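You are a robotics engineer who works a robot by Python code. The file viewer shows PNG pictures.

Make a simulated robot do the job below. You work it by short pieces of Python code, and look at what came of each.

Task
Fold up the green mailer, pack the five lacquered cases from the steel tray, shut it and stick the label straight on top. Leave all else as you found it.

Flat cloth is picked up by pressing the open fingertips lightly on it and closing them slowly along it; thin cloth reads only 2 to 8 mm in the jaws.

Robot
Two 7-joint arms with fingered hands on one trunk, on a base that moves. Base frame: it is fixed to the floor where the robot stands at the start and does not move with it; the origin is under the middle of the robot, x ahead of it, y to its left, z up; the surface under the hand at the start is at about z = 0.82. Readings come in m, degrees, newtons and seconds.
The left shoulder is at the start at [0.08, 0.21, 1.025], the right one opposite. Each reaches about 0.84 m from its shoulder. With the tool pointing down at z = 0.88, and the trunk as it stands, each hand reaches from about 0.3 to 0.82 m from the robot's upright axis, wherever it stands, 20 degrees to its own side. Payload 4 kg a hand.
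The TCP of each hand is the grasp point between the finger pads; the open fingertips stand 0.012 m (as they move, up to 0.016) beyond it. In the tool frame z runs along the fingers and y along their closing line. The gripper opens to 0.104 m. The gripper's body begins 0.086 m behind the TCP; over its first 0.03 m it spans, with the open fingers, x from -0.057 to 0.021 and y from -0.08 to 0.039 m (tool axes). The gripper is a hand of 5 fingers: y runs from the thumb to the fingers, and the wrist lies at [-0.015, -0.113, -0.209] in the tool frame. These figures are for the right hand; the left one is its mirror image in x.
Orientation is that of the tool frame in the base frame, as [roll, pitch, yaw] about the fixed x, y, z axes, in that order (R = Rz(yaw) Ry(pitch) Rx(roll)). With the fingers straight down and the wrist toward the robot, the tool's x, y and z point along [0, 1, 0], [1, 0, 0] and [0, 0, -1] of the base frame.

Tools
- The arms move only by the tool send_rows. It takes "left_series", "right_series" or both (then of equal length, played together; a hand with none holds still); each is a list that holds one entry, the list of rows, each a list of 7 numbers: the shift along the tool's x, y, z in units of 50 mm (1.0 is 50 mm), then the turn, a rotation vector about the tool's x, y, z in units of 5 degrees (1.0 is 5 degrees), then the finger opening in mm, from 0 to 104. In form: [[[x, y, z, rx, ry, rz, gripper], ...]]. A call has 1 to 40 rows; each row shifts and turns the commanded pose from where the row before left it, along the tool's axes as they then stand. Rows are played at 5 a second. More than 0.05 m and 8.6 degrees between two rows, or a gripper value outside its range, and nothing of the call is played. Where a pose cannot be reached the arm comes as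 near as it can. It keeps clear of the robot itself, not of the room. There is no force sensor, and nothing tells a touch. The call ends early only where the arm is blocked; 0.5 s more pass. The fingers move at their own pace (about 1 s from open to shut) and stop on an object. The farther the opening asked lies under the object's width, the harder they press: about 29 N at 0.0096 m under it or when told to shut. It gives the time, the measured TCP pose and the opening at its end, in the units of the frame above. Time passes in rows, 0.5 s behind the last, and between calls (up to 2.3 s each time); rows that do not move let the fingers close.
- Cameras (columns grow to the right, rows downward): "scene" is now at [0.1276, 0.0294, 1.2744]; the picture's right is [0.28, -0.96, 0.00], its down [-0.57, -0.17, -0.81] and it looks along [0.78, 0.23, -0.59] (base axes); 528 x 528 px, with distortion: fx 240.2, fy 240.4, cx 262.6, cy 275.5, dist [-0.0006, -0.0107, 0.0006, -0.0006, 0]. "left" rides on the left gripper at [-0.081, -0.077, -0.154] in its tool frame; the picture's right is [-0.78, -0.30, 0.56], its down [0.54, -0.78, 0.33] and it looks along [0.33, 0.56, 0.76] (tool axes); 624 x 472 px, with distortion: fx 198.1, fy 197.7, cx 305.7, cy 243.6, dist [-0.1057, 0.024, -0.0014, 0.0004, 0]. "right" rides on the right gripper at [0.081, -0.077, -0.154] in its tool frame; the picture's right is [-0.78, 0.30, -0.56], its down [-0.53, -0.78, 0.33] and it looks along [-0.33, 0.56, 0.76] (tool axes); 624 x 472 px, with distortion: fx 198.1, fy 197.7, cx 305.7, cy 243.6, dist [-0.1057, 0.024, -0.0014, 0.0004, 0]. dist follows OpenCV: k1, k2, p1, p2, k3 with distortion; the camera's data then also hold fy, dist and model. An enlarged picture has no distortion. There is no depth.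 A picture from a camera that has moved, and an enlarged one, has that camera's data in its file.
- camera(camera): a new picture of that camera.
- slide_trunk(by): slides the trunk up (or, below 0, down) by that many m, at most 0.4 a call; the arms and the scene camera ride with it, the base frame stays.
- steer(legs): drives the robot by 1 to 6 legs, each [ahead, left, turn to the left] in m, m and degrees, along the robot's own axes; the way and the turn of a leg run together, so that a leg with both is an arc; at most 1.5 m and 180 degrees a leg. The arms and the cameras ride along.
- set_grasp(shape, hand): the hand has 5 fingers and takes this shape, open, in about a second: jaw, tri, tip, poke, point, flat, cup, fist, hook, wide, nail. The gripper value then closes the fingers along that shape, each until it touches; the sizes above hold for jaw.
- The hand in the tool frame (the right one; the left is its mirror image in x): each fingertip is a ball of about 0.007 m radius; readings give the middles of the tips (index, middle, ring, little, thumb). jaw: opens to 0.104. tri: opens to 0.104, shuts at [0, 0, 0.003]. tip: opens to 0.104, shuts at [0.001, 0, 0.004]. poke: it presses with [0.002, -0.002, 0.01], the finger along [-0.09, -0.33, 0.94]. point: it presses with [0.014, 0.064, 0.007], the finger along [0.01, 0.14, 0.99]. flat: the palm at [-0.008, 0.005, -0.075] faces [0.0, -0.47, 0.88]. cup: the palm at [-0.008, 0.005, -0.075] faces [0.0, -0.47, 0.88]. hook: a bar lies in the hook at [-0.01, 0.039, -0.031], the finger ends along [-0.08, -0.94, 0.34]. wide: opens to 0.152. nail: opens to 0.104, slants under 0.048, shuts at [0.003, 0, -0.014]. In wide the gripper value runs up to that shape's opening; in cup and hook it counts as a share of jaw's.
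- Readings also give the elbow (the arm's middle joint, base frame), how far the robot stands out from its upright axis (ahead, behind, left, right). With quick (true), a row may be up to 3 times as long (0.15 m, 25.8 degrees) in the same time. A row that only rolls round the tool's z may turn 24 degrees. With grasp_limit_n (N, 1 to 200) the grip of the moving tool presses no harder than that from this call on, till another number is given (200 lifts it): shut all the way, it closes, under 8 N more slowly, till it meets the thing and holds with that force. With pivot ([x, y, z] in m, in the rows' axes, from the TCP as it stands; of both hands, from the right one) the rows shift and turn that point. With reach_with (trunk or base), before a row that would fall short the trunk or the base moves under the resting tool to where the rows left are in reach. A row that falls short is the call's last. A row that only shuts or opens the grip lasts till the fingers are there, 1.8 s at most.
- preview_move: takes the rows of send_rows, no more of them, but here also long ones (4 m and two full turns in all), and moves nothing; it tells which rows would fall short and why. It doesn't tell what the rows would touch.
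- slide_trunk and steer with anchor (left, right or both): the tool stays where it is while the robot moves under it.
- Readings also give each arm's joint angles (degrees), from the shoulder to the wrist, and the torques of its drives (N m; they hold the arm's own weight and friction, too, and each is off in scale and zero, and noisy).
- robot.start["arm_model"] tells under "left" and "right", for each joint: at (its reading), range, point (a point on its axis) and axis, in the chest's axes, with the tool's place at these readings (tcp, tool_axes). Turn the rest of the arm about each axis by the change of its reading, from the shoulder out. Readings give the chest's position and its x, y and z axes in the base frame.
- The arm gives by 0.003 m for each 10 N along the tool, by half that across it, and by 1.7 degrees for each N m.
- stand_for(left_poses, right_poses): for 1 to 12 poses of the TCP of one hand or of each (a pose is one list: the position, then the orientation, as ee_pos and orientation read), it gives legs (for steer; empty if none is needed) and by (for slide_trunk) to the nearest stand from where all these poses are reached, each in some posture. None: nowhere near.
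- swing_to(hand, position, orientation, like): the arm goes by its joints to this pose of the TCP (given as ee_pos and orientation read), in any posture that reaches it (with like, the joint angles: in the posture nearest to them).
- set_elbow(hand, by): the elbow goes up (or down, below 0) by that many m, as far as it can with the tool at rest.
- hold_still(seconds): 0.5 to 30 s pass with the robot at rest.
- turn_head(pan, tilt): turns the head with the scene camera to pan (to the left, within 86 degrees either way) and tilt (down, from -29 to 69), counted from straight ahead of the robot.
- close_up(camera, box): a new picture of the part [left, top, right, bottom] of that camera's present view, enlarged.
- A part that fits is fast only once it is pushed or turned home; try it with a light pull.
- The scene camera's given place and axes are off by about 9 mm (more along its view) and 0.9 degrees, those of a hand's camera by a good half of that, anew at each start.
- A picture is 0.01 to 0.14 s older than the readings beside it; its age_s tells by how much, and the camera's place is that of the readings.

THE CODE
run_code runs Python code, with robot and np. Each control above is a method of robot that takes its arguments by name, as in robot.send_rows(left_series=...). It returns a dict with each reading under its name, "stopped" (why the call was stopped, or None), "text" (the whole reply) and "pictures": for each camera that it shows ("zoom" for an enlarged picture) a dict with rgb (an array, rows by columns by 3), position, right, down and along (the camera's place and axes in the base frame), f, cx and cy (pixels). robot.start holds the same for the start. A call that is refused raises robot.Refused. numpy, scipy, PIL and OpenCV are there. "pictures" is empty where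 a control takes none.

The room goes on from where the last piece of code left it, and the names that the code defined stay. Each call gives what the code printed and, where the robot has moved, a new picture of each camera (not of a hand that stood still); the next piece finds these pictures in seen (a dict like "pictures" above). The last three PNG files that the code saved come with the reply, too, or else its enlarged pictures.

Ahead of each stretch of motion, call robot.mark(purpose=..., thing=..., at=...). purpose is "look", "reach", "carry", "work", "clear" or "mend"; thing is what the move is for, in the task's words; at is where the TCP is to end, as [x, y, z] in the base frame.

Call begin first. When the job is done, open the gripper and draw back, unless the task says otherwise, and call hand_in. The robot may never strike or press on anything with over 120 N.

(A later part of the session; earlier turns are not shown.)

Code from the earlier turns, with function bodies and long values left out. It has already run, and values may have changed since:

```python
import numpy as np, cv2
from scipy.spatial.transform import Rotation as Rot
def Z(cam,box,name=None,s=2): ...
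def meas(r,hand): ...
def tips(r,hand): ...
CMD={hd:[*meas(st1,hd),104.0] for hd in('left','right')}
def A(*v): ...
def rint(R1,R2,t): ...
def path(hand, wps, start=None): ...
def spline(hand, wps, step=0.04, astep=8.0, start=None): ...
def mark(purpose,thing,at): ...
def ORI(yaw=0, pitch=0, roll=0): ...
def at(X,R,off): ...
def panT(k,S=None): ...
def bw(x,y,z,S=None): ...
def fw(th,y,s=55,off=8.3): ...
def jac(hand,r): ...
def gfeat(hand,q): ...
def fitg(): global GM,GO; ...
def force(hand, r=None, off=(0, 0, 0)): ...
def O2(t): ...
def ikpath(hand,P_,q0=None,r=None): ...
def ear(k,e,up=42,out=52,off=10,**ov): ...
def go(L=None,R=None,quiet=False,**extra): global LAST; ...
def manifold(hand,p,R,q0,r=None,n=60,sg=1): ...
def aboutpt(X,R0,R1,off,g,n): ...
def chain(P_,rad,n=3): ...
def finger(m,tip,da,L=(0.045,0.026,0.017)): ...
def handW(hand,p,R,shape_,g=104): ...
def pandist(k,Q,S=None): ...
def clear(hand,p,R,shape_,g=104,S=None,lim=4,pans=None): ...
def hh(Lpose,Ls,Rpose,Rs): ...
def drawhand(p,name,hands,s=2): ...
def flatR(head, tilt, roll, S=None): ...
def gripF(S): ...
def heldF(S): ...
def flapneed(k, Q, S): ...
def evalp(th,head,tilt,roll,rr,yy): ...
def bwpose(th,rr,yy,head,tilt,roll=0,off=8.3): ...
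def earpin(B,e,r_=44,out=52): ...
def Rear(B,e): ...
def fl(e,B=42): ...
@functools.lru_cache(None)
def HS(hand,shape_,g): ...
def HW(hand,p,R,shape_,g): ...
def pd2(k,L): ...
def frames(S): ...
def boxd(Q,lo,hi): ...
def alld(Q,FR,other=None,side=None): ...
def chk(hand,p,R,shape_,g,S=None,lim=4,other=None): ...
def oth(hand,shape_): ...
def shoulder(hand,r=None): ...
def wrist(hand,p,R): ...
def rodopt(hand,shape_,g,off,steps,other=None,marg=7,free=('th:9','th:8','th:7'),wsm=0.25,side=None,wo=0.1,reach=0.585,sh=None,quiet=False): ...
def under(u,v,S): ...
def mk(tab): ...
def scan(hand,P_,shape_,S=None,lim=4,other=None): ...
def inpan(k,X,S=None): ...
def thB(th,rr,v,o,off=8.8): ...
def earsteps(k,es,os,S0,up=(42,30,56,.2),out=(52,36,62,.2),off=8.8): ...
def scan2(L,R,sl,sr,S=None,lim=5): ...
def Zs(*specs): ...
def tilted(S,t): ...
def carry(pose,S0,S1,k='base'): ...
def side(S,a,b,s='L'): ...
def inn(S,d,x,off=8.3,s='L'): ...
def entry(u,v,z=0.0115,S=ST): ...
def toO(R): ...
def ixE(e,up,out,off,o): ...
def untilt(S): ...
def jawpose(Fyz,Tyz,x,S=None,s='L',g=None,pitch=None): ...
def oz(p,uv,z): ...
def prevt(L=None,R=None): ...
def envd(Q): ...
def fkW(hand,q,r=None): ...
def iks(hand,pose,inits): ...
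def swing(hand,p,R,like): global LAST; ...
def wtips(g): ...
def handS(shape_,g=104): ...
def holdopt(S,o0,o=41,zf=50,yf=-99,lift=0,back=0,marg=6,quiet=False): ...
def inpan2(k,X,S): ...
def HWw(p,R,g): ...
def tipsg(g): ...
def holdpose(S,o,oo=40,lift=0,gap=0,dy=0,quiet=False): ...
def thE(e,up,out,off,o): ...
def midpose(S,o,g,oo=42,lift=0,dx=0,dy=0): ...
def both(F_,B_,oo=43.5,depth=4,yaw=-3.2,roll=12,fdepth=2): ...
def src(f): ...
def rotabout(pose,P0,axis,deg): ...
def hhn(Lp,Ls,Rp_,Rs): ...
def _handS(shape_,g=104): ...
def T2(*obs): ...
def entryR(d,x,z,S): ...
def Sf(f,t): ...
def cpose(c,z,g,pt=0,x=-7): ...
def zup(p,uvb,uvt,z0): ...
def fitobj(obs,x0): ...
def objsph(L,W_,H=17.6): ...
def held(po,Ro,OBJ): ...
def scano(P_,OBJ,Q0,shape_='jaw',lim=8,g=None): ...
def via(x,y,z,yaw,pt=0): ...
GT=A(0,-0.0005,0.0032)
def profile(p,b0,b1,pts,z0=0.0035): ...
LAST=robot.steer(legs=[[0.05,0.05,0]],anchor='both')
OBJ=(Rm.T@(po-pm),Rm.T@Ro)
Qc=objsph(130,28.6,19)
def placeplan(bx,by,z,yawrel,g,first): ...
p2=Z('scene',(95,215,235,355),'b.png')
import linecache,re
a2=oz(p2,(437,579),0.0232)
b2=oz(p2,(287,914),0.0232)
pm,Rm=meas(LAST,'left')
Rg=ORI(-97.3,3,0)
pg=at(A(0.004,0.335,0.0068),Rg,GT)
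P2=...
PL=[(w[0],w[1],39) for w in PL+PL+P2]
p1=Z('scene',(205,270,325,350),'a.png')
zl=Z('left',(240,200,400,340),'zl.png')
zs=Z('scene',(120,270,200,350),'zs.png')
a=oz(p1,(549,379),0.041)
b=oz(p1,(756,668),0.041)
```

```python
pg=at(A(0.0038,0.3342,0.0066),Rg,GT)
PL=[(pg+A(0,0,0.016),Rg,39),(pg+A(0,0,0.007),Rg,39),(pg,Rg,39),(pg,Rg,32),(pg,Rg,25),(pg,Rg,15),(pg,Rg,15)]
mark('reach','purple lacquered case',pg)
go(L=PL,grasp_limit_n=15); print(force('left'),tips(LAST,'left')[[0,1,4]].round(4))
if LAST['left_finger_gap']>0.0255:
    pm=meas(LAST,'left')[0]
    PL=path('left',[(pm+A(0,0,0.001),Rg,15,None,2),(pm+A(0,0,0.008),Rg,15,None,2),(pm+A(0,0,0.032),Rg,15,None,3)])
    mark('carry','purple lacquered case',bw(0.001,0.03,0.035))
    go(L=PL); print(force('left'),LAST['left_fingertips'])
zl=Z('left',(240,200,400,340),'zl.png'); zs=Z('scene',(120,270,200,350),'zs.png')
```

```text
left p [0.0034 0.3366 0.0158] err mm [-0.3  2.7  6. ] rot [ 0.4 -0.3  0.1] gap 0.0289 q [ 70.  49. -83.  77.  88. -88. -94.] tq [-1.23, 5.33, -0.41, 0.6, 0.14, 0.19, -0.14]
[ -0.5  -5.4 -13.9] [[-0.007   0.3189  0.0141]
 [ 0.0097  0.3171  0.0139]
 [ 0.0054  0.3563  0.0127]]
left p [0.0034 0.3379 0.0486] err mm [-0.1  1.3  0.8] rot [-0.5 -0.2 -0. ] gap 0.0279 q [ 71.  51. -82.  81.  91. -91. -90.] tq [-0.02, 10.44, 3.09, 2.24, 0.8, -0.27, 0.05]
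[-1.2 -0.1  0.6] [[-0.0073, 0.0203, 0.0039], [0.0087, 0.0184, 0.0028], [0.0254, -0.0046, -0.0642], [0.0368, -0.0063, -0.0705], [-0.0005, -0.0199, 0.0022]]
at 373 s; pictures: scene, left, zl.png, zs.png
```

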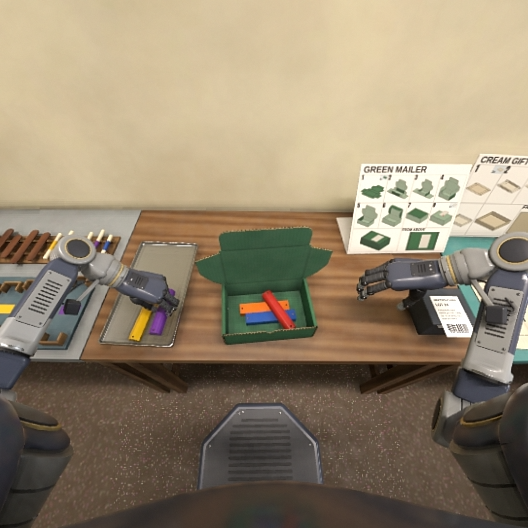

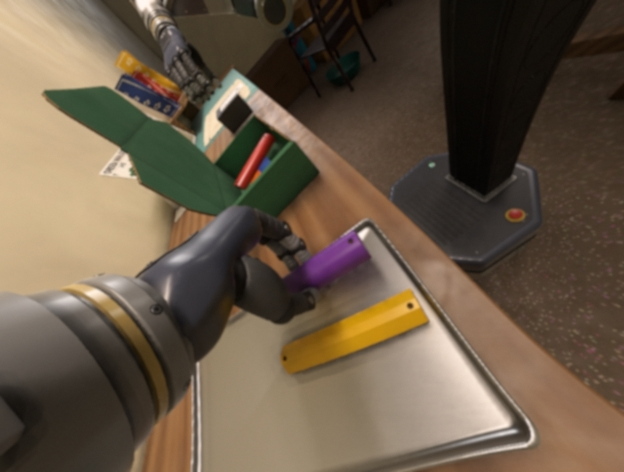

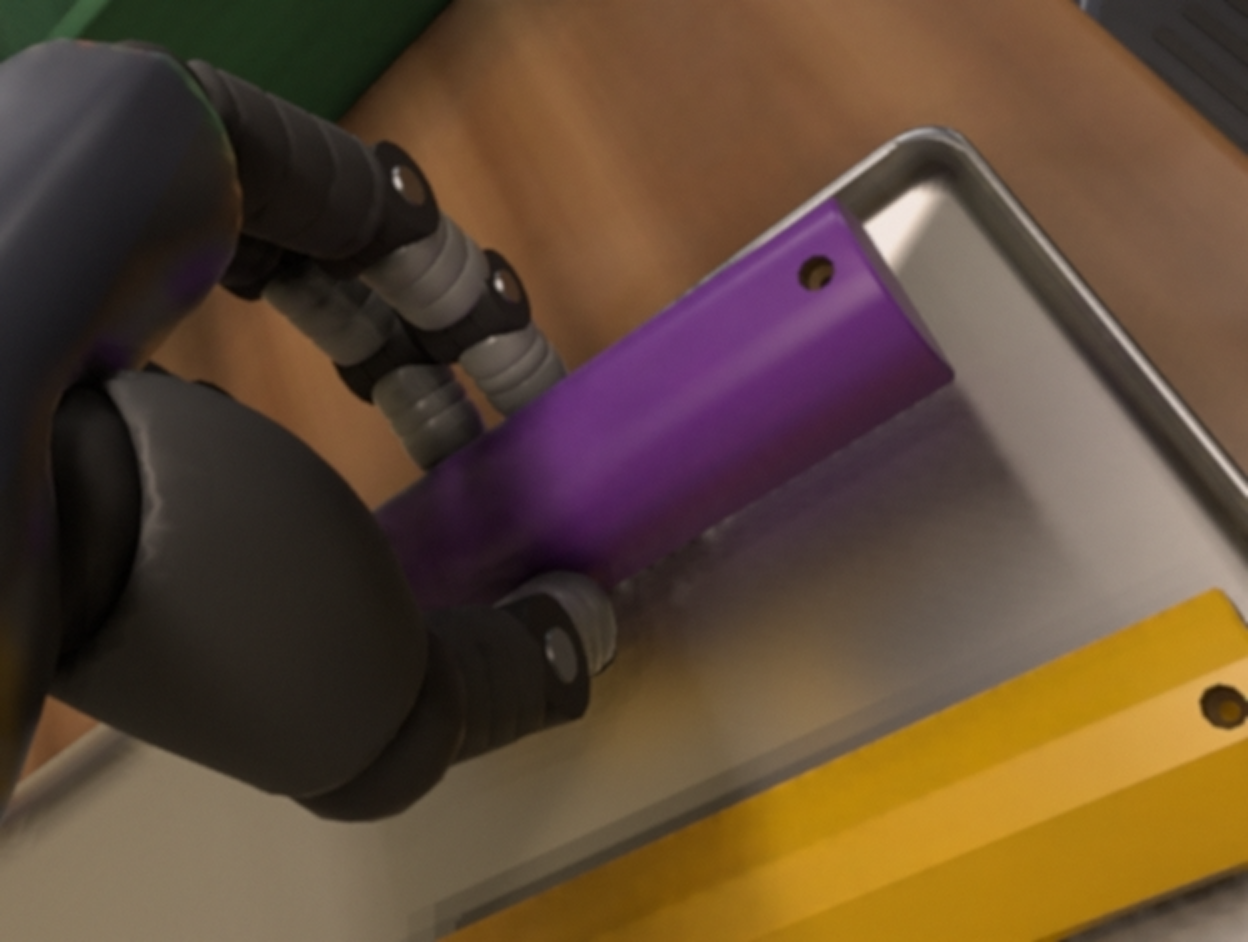

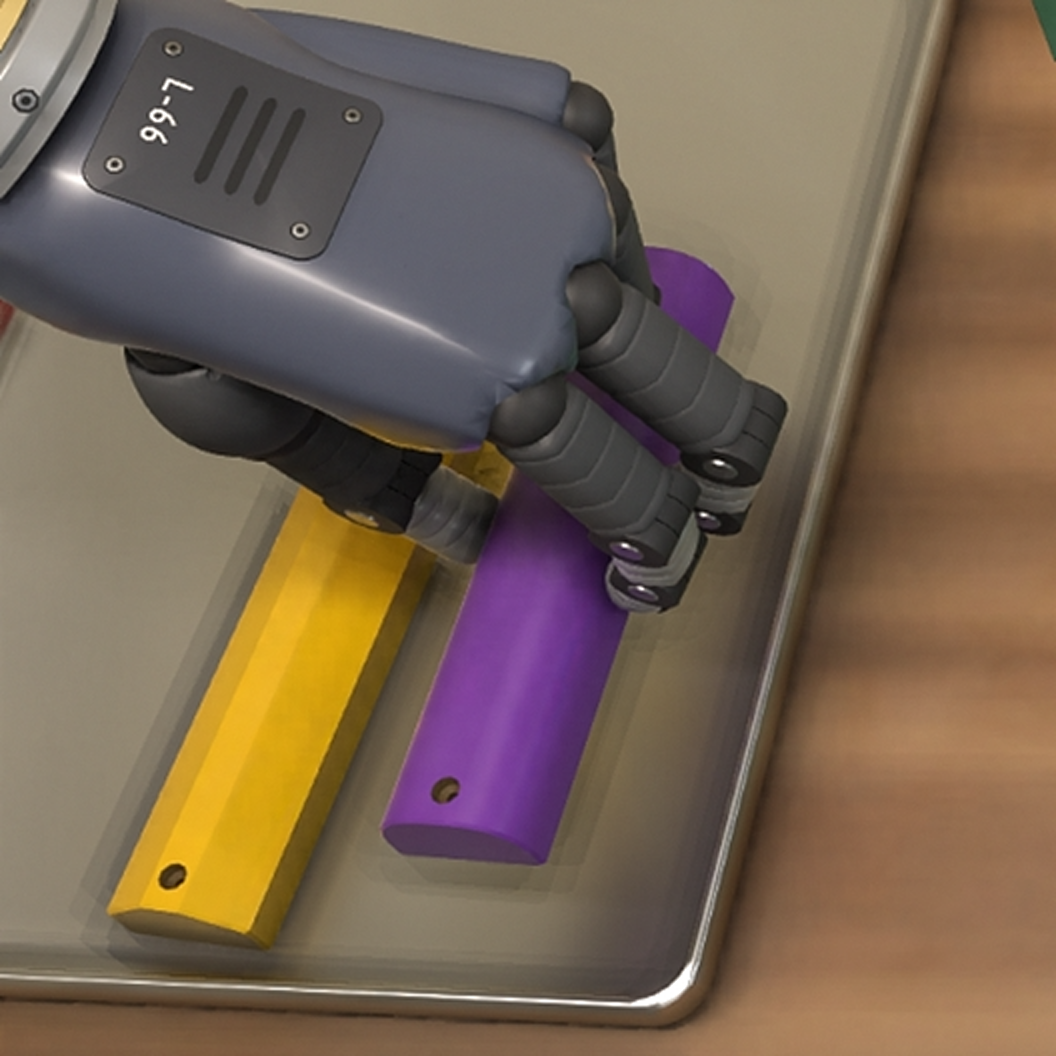

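```python
obs=[(zs,(445,790),(-58,0,19)),(zs,(546,864),(-65,-14.3,0)),(zs,(386,846),(-65,14.3,0)),(zs,(734,298),(65,-14.3,9)),(zl,(816,272),(-58,0,19)),(zl,(953,378),(-65,14.3,0)),(zl,(612,585),(0,14.3,0),(10,14.3,0))]
po,Ro=fitobj(obs,[0.004,0.337,0.036,0,0,-8])
pm,Rm=meas(LAST,'left'); OBJp=(Rm.T@(po-pm),Rm.T@Ro); print(OBJp[0],Rot.from_matrix(OBJp[1]@OBJ[1].T).as_rotvec(degrees=True).round(1),[(Ro.T@(t-po)*1000).round(1) for t in tips(LAST,'left')[[0,1,4]]])
OBJr=OBJ; OBJ=OBJp
yr=25
PL=placeplan(0.002,0.031,0.0225,yr,15,[(A(-0.008,0.31,0.07),-5),(A(-0.02,0.235,0.097),2+yr*0.2),(bw(-0.016,0.115,0.1),3+yr*0.7)])
scano(PL,OBJ,Qc,g=28,lim=9); print(len(PL),prevt(PL))
```

```text
[0.0022 0.3362 0.0335] [ 3.5  3.2 -6.6] res [1.  2.7 1.7 1.2 1.7 0.3 0.7]
[-0.001   0.0009  0.0152] [ 5.  -3.5  0.5] [array([ -7.3, -17.8,  13.1]), array([  8.6, -15.9,  15. ]), array([ 0. , 22.2, 10.3])]
9 [0.001 0.094 0.105] obj: lid 7 | hand: 
10 [0.004 0.086 0.078] obj: F 8 B 5 lid 5 | hand: 
11 [0.004 0.086 0.049] obj: F 9 B 5 | hand: 
12 [0.004 0.086 0.043] obj: F 9 B 5 | hand: 
13 [0.004 0.086 0.037] obj: F 9 B 5 | hand: 
14 every row is in reach
at 373 s; pictures: scene
```

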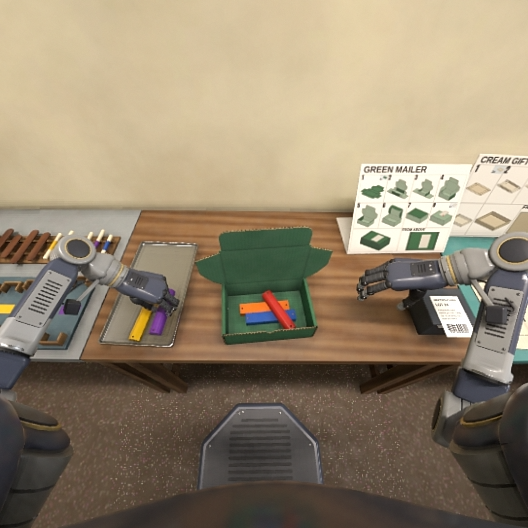

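```python
OBJ=OBJr
PL=placeplan(0.0015,0.030,0.0225,yr,15,[(A(-0.008,0.31,0.072),-5),(A(-0.02,0.235,0.097),2+yr*0.2),(bw(-0.016,0.115,0.1),3+yr*0.7)])
scano(PL,OBJ,Qc,g=28,lim=7)
mark('carry','purple lacquered case',PL[-1][0])
go(PL)
p1=Z('scene',(205,270,325,350),'a.png'); zs=Z('scene',(120,270,200,350),'zs.png')
```

```text
10 [0.005 0.083 0.076] obj: B 6 lid 6 | hand: 
11 [0.005 0.083 0.048] obj: B 6 | hand: 
12 [0.005 0.083 0.042] obj: B 6 | hand: 
13 [0.005 0.083 0.036] obj: B 6 | hand: 
left p [0.0029 0.0844 0.0385] err mm [-2.4  1.3  2.5] rot [-0.5 -0.2 -0.1] gap 0.0269 q [ 50.  35. -92. 102.  45. -61. -15.] tq [0.48, 5.32, 2.15, 3.43, 0.18, 0.93, -0.03]
at 377 s; pictures: scene, left, a.png, zs.png
```

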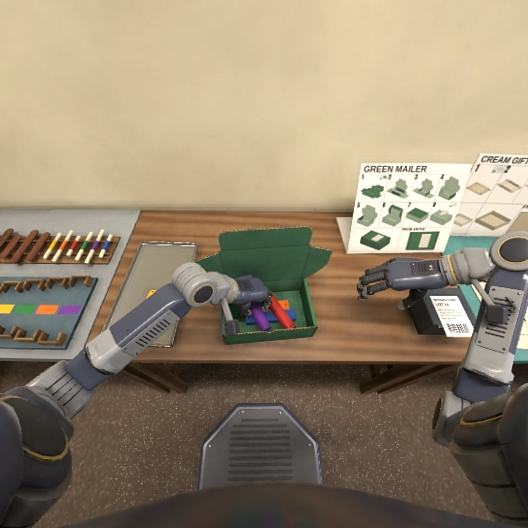

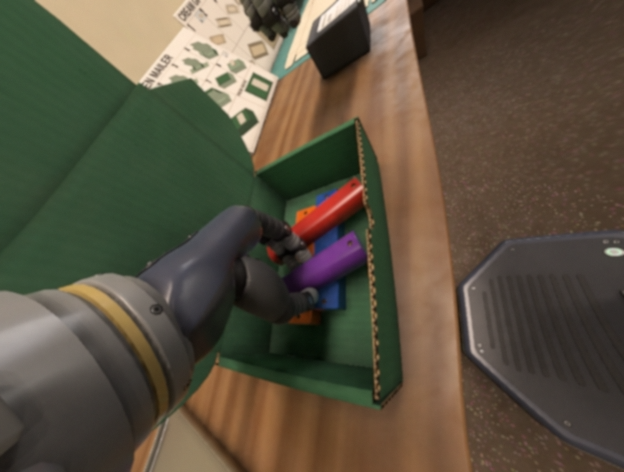

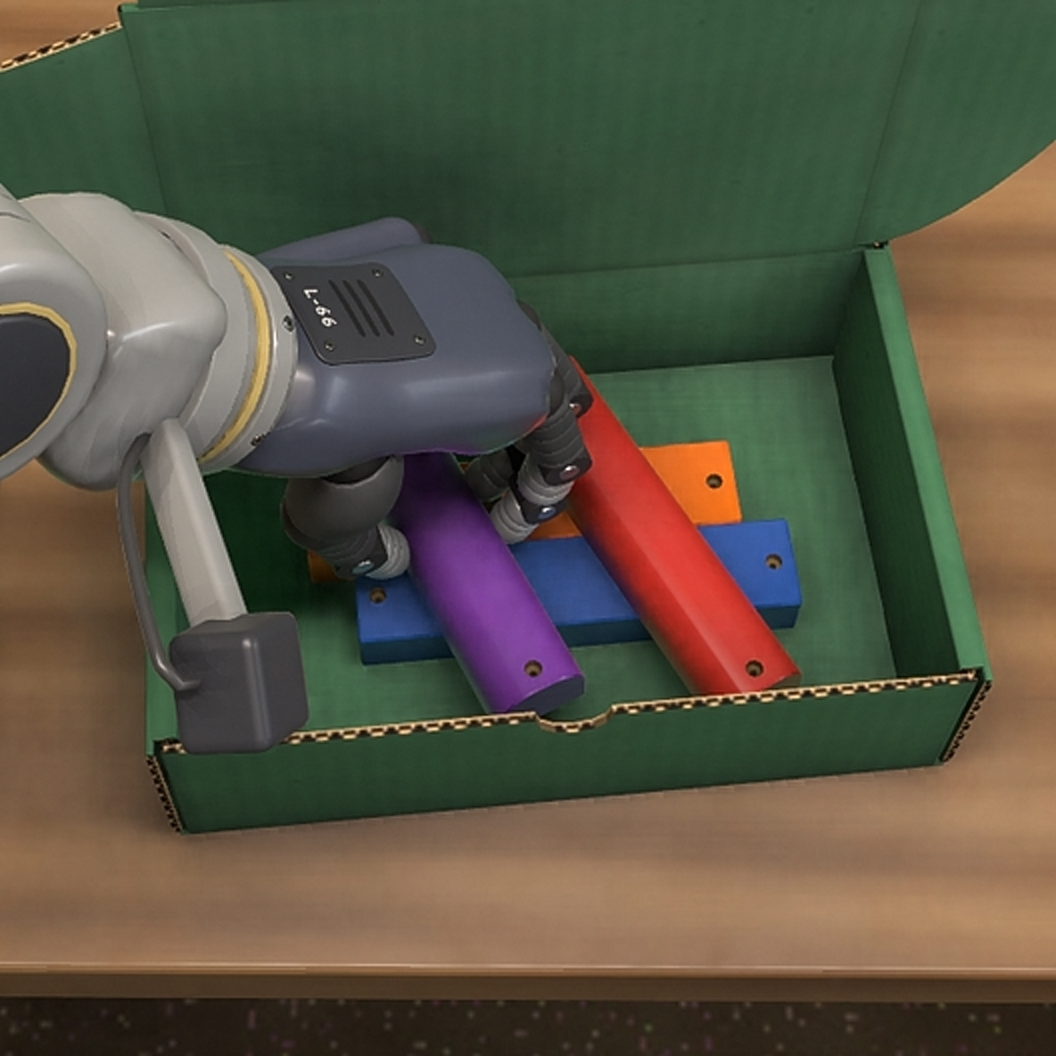

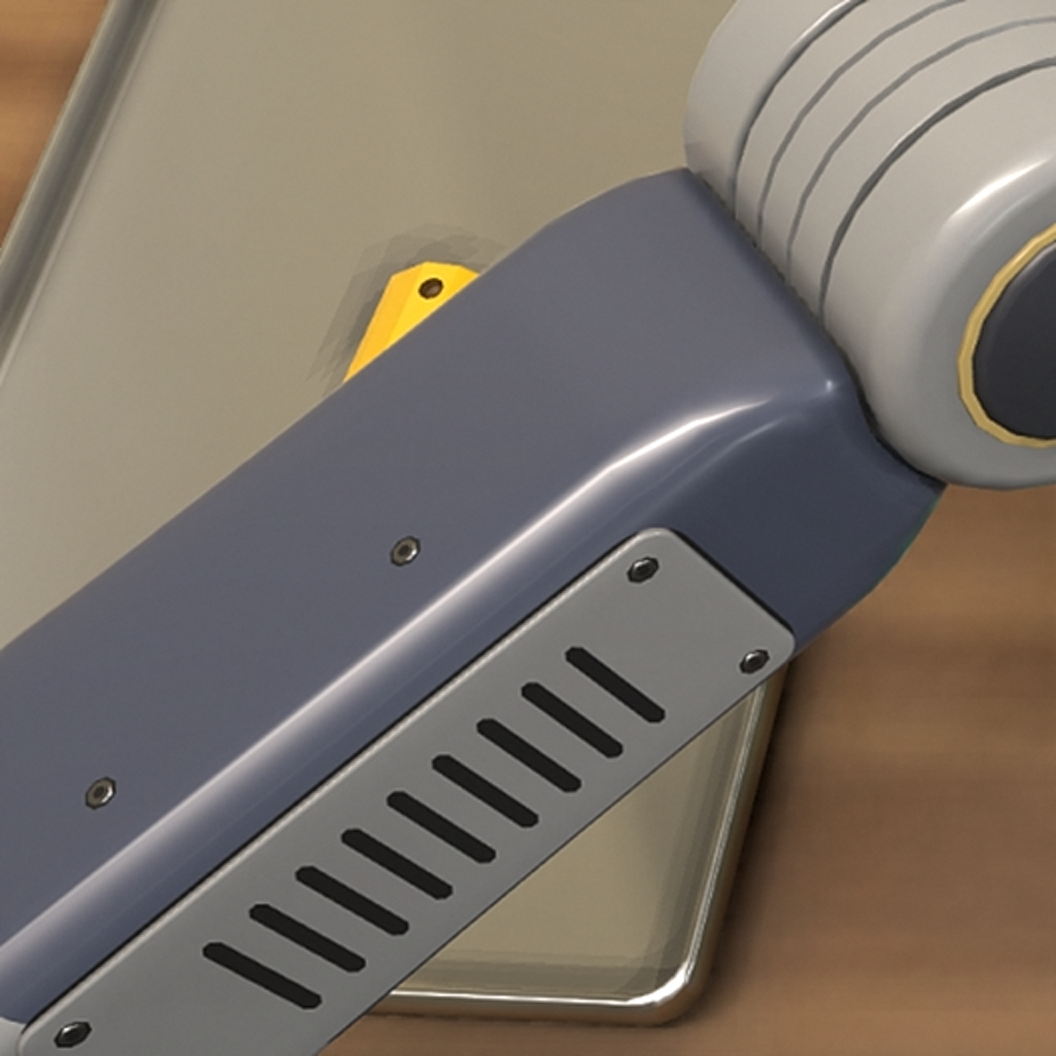

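```python
pm,Rm=meas(LAST,'left'); Rc=CMD['left'][1]
Rg=ORI(-98.4,3,0); pg=at(A(0.007,0.3956,0.0066),Rg,GT)
PL=[(pm+A(0.001,-0.0005,0),Rc,38)]*2
P2=spline('left',[(pm+A(0,0,0.012),Rc,39),(pm+A(-0.004,0.004,0.05),Rc,39),(pm+A(-0.012,0.06,0.075),rint(Rc,Rg,0.2),39),(A(-0.008,0.25,0.108),rint(Rc,Rg,0.65),39),(pg+A(-0.003,-0.02,0.07),Rg,39),(pg+A(0,0,0.026),Rg,39)],step=0.03,astep=6,start=PL[-1])
PL=[(w[0],w[1],39) for w in PL+P2]
scan2(PL,None,'jaw','jaw',lim=6); print(len(PL),prevt(PL))
mark('clear','purple lacquered case',PL[5][0])
mark('reach','yellow lacquered case',pg)
go(PL)
p1=Z('scene',(205,270,325,350),'a.png'); zl=Z('left',(240,200,400,340),'zl.png'); zs=Z('scene',(105,270,185,350),'zs.png')
```

```text
15 L [0.007 0.395 0.036] th:9-tray 1 | R [-0.03  -0.209  0.148]  | hh 502
16 every row is in reach
left p [0.0052 0.3966 0.0364] err mm [-1.8  1.4  0.6] rot [-0.3 -0.1 -0.1] gap 0.0402 q [  71.   54.  -80.   70.   92.  -95. -101.] tq [-0.17, 11.29, 3.21, 2.11, 0.71, -0.43, 0.05]
at 381 s; pictures: scene, left, a.png, zl.png, zs.png
```

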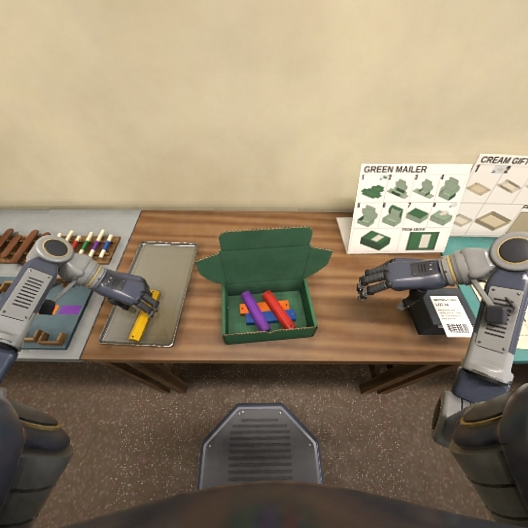

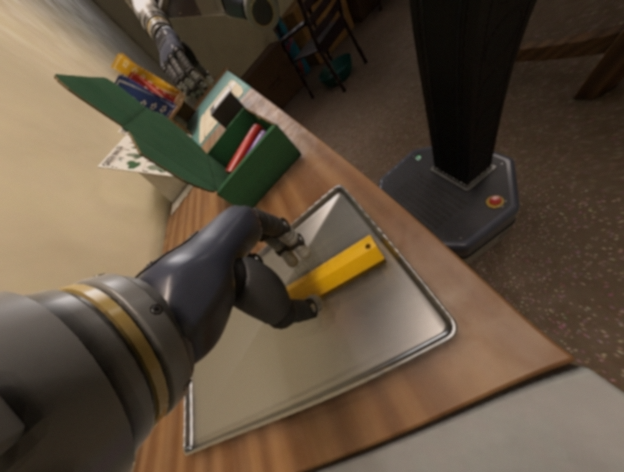

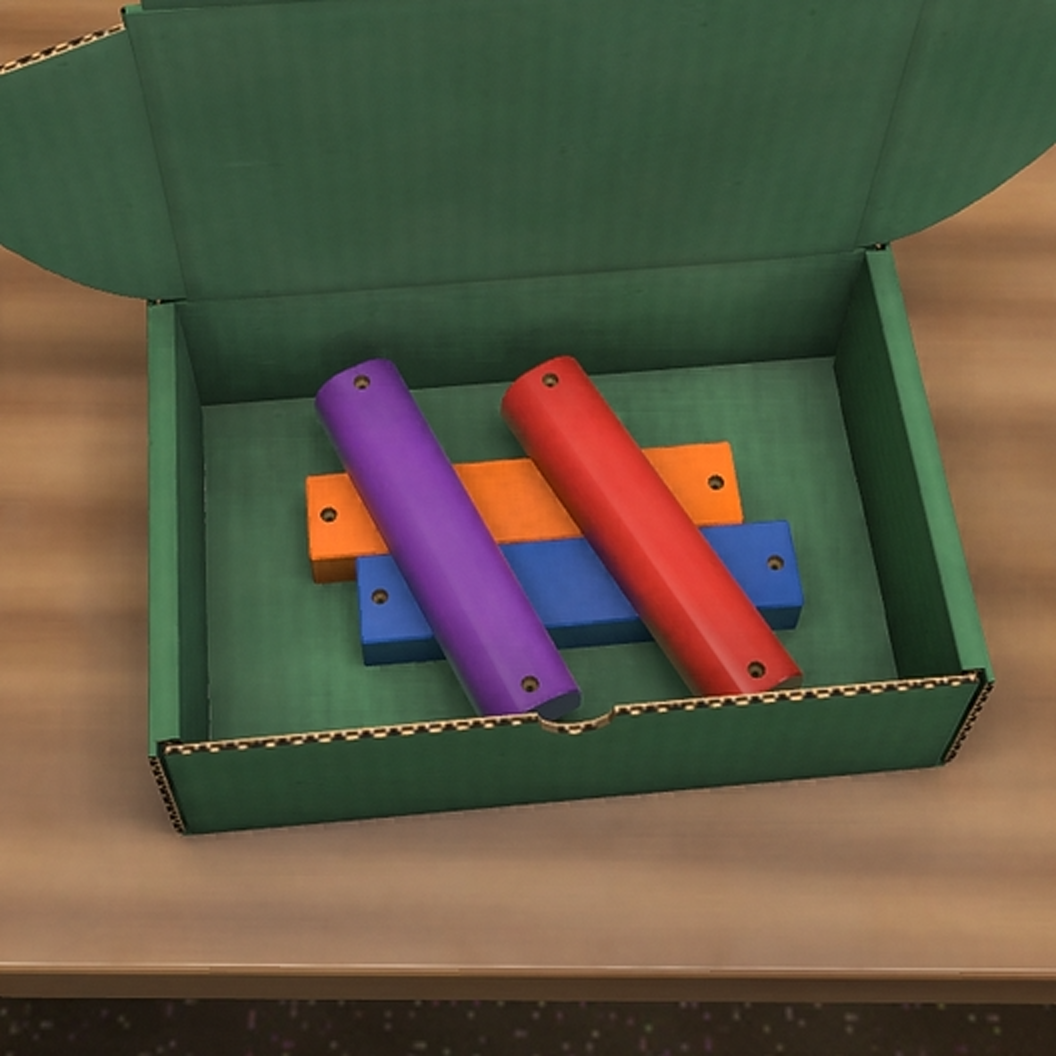

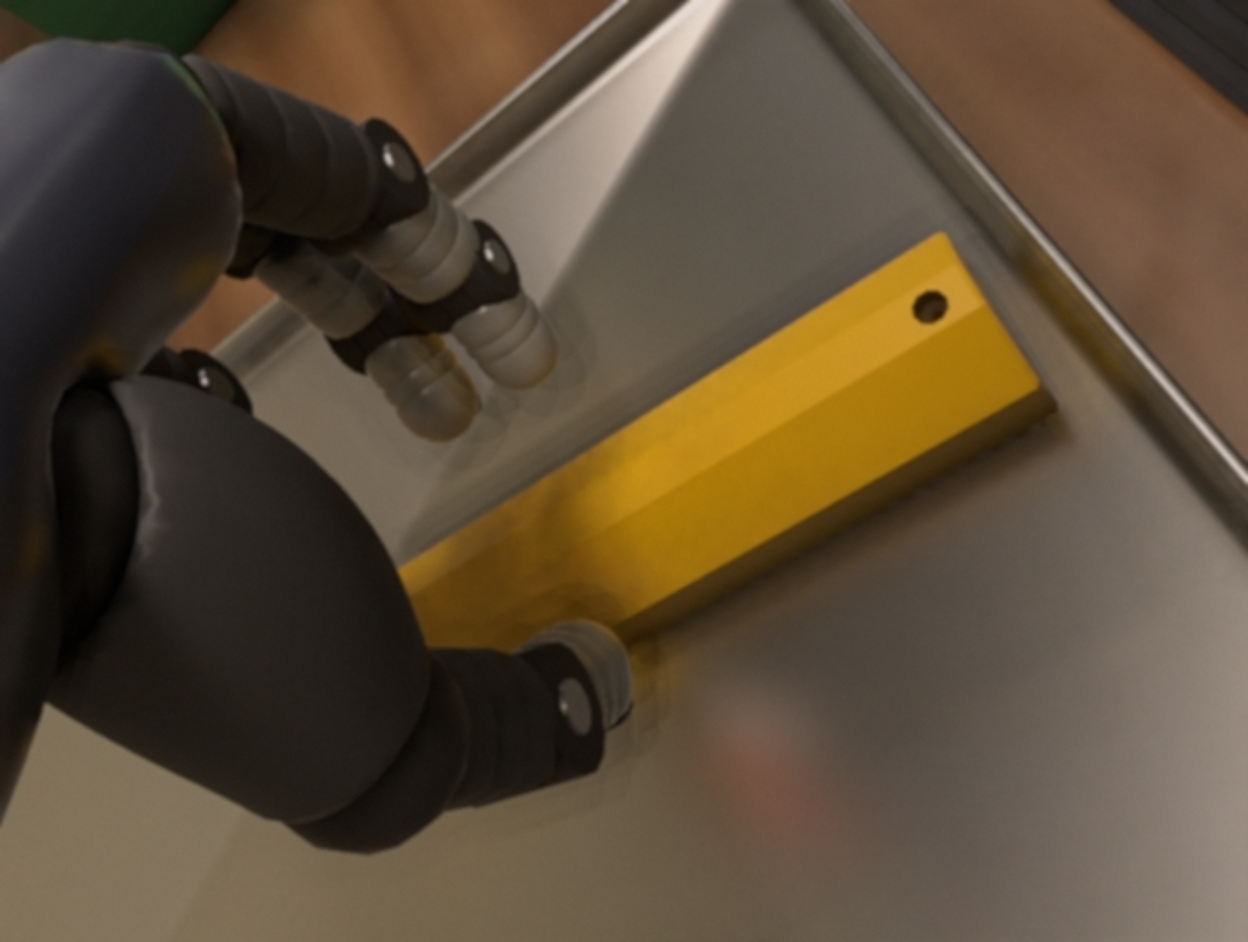

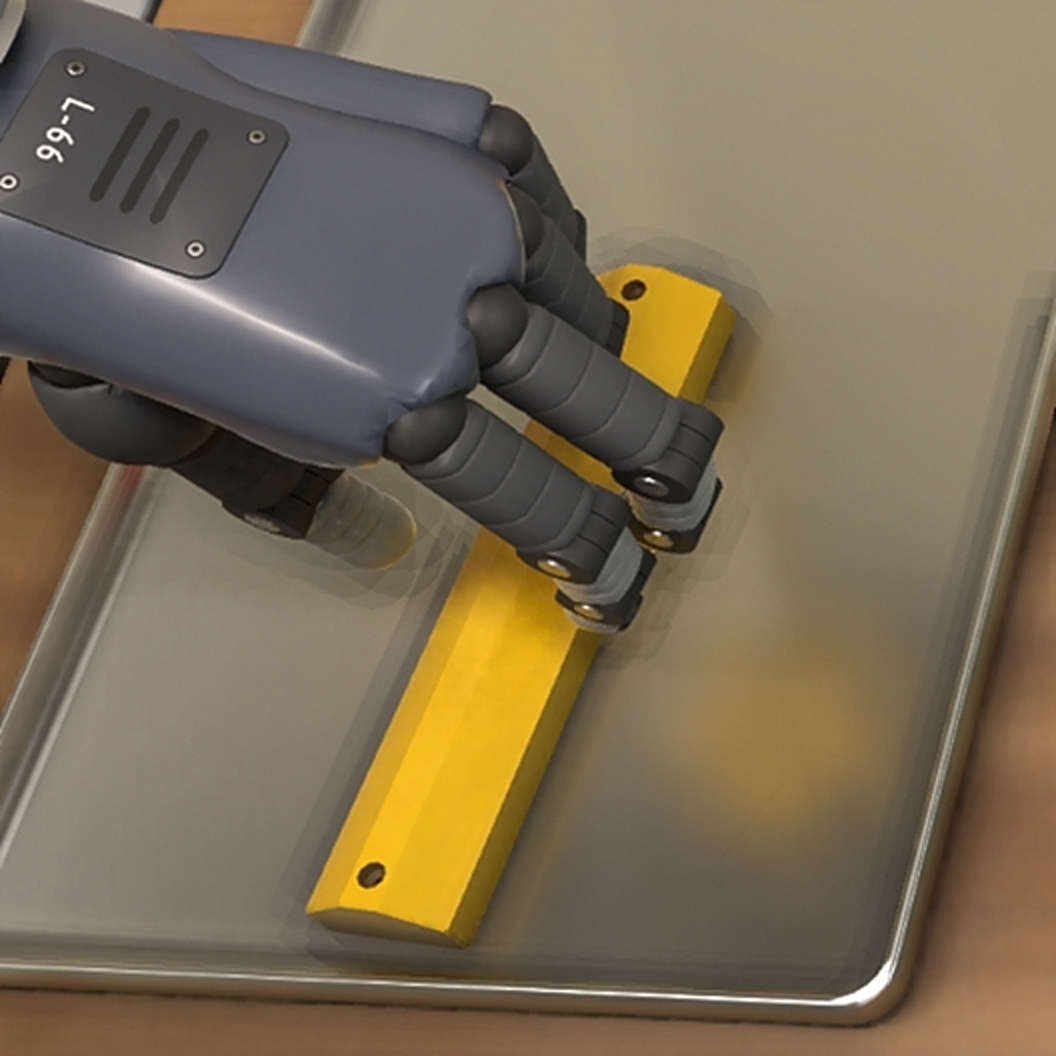

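```python
X,_=T2((zl,(929,306)),(zs,(371,875))); Xb=oz(zs,(633,290),X[2]); print(X,Xb,(X+Xb)/2, oz(zl,(1057,407),0.0045), T2((zl,(1040,384)),(zs,(308,911))))
pg=at(A(0.0075,0.3948,0.0064),Rg,GT)
PL=[(pg+A(0,0,0.016),Rg,39),(pg+A(0,0,0.007),Rg,39),(pg,Rg,39),(pg,Rg,32),(pg,Rg,25),(pg,Rg,15),(pg,Rg,15)]
mark('reach','yellow lacquered case',pg)
go(L=PL,grasp_limit_n=15); print(force('left'),tips(LAST,'left')[[0,1,4]].round(4))
if LAST['left_finger_gap']>0.0255:
    pm=meas(LAST,'left')[0]
    PL=path('left',[(pm+A(0,0,0.001),Rg,15,None,2),(pm+A(0,0,0.008),Rg,15,None,2),(pm+A(0,0,0.032),Rg,15,None,3)])
    mark('carry','yellow lacquered case',bw(0.0,0.0,0.055))
    go(L=PL); print(force('left'),LAST['left_fingertips'])
zl=Z('left',(240,200,400,340),'zl.png'); zs=Z('scene',(105,270,185,350),'zs.png')
```

```text
[-0.0608  0.4059  0.0249] [0.0745 0.3858 0.0249] [0.0068 0.3958 0.0249] [-0.0658  0.4208  0.0045] (array([-0.065 ,  0.4211,  0.016 ]), array([1.1, 1.1]))
left p [0.0073 0.3966 0.0153] err mm [-0.1  2.1  5.7] rot [ 0.4 -0.3 -0. ] gap 0.0297 q [  70.   52.  -80.   68.   90.  -93. -104.] tq [-0.8, 6.45, -0.32, 0.36, 0.07, 0.12, -0.13]
[ -0.9  -4.5 -13.4] [[-0.0034  0.3783  0.0134]
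 [ 0.014   0.3767  0.0131]
 [ 0.0087  0.4167  0.0125]]
left p [0.0079 0.3964 0.0488] err mm [ 0.5 -0.2  1.5] rot [-0.3 -0.1 -0.1] gap 0.0283 q [  71.   55.  -79.   71.   93.  -96. -100.] tq [0.17, 11.65, 3.04, 1.85, 0.77, -0.38, 0.03]
[-1.1 -0.3  0.4] [[-0.0079, 0.0196, 0.0028], [0.0095, 0.0186, 0.0031], [0.0252, -0.0039, -0.0659], [0.0374, -0.0062, -0.0703], [-0.0016, -0.0202, 0.0019]]
at 385 s; pictures: scene, left, zl.png, zs.png
```

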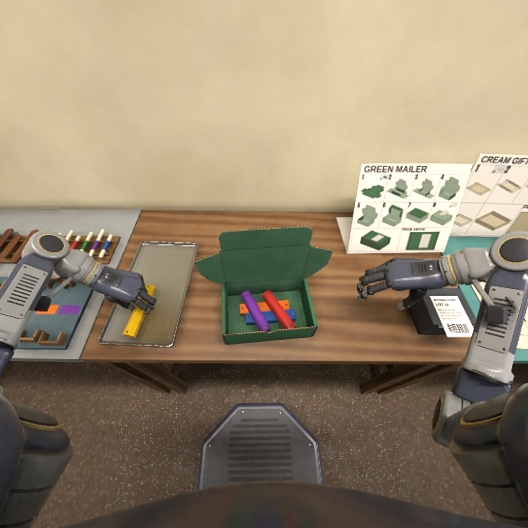

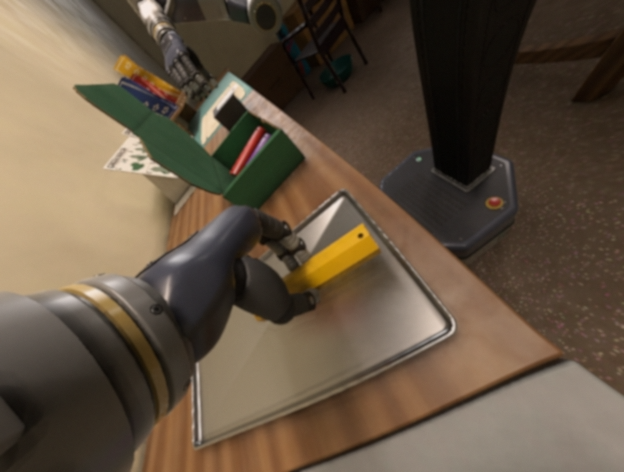

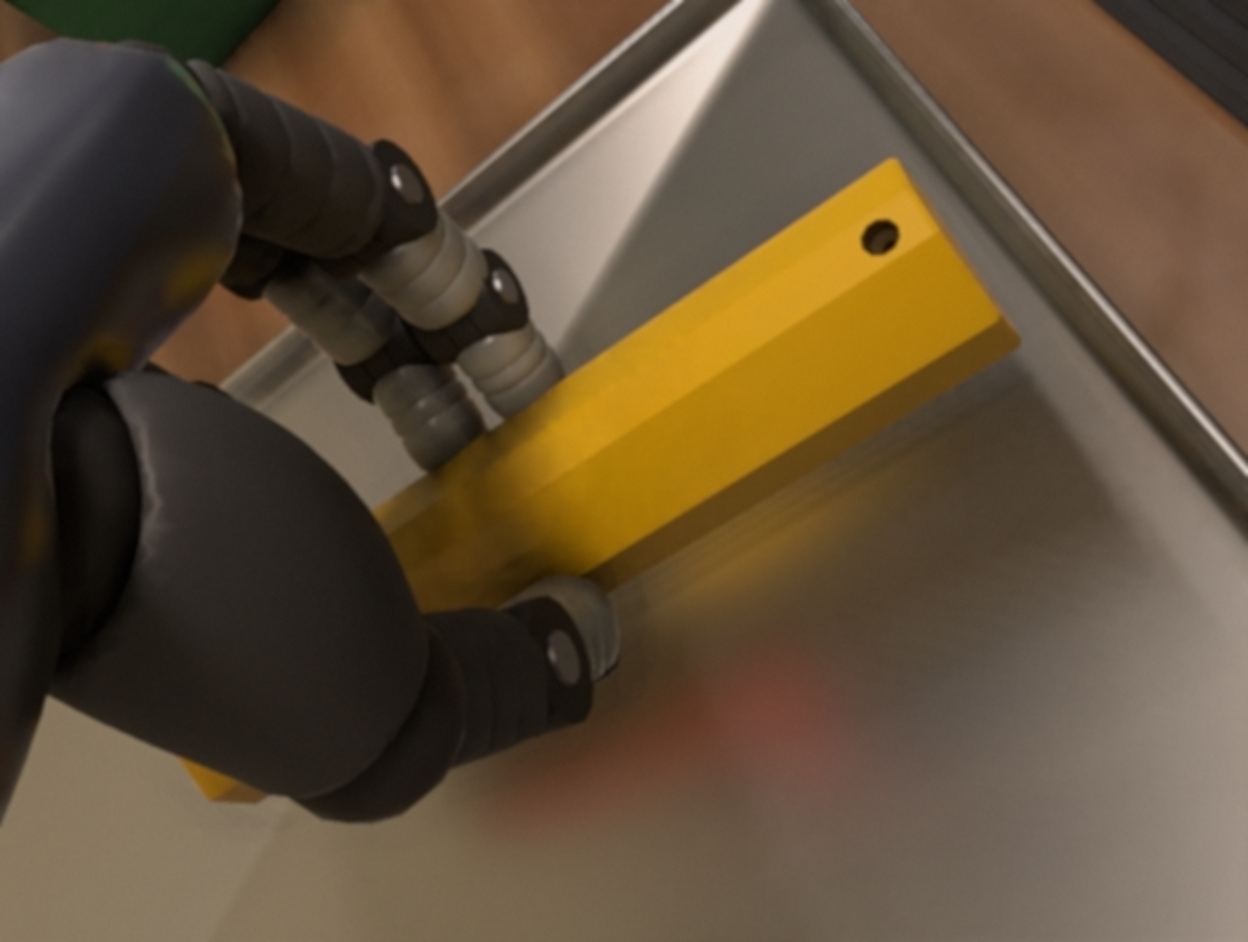

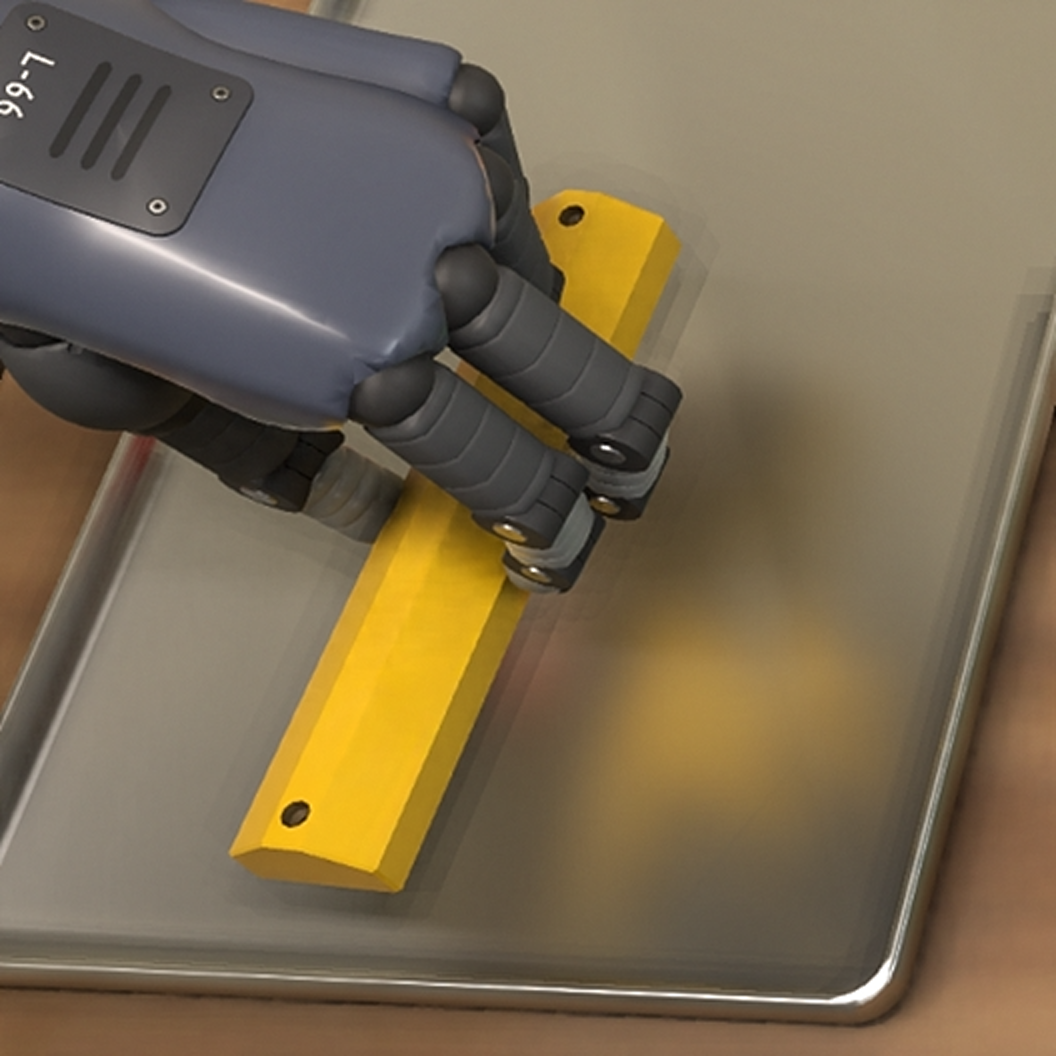

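```python
obs=[(zs,(295,814),(-68,0,19)),(zs,(571,215),(68,0,19)),(zs,(402,891),(-75,-14.3,0)),(zs,(681,245),(75,-14.3,0)),(zl,(880,236),(-68,0,19)),(zl,(1020,343),(-75,14.3,0)),(zl,(606,592),(0,14.3,0),(10,14.3,0)),(zl,(258,801),(75,14.3,0))]
po,Ro=fitobj(obs,[0.008,0.396,0.036,0,0,-8])
pm,Rm=meas(LAST,'left'); OBJy=(Rm.T@(po-pm),Rm.T@Ro); print(OBJy[0],Rot.from_matrix(OBJy[1]@OBJr[1].T).as_rotvec(degrees=True).round(1),[(Ro.T@(t-po)*1000).round(1) for t in tips(LAST,'left')[[0,1,4]]])
OBJ=OBJy; Qy=objsph(150,28.6,19); Qy[:,2]+=0.0095
for yr in(70,80,90):
    print('--',yr)
    PL=placeplan(0.0,-0.002,0.0415,yr,15,[(A(-0.005,0.37,0.07),-3),(A(-0.025,0.27,0.097),0.33*yr),(bw(-0.02,0.115,0.1),0.75*yr)])
    scano(PL,OBJ,Qy,g=28,lim=10); print(len(PL),prevt(PL),ikpath('left',PL)[-1])
```

```text
[0.0069 0.3957 0.0364] [-4.4  1.  -7.4] res [0.4 0.8 0.9 0.6 1.1 0.7 0.3 0.4]
[-0.0009  0.0001  0.0124] [-3.1 -0.9  0.1] [array([ -7.6, -19.6,   9.1]), array([  9.9, -18.9,   9.1]), array([-0.5, 20.1, 10.9])]
-- 70
18 every row is in reach (array([ 24.,  38., -89., 104.,   9., -82.,  56.]), np.float64(0.0), np.float64(0.0))
-- 80
20 every row is in reach (array([ 19.,  42., -90., 103.,   8., -89.,  70.]), np.float64(0.0), np.float64(0.0))
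-- 90
22 every row is in reach (array([ 14.,  50., -94., 100.,  14., -94.,  87.]), np.float64(0.0), np.float64(0.0))
at 385 s; pictures: scene
```

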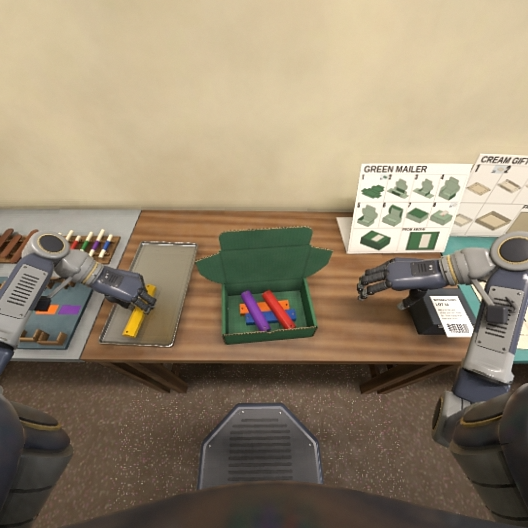

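```python
yr=86
PL=placeplan(0.001,-0.002,0.0415,yr,15,[(A(-0.005,0.37,0.07),-3),(A(-0.025,0.27,0.097),0.33*yr),(bw(-0.02,0.115,0.1),0.75*yr)])
scano(PL,OBJ,Qy,g=28,lim=10)
mark('carry','yellow lacquered case',PL[-1][0])
go(PL); print(force('left'))
p1=Z('scene',(205,270,325,350),'a.png'); zl=Z('left',(200,150,440,370),'zl.png')
```

```text
left p [0.0067 0.0523 0.0572] err mm [-0.7  0.8  3.3] rot [-0.3 -0.4 -0.4] gap 0.0259 q [ 13.  27. -74. 103.  -6. -93.  61.] tq [0.06, 7.3, 1.3, 3.49, -0.6, 0.16, -0.1]
[-0.7  0.9 -0.3]
at 391 s; pictures: scene, left, a.png, zl.png
```

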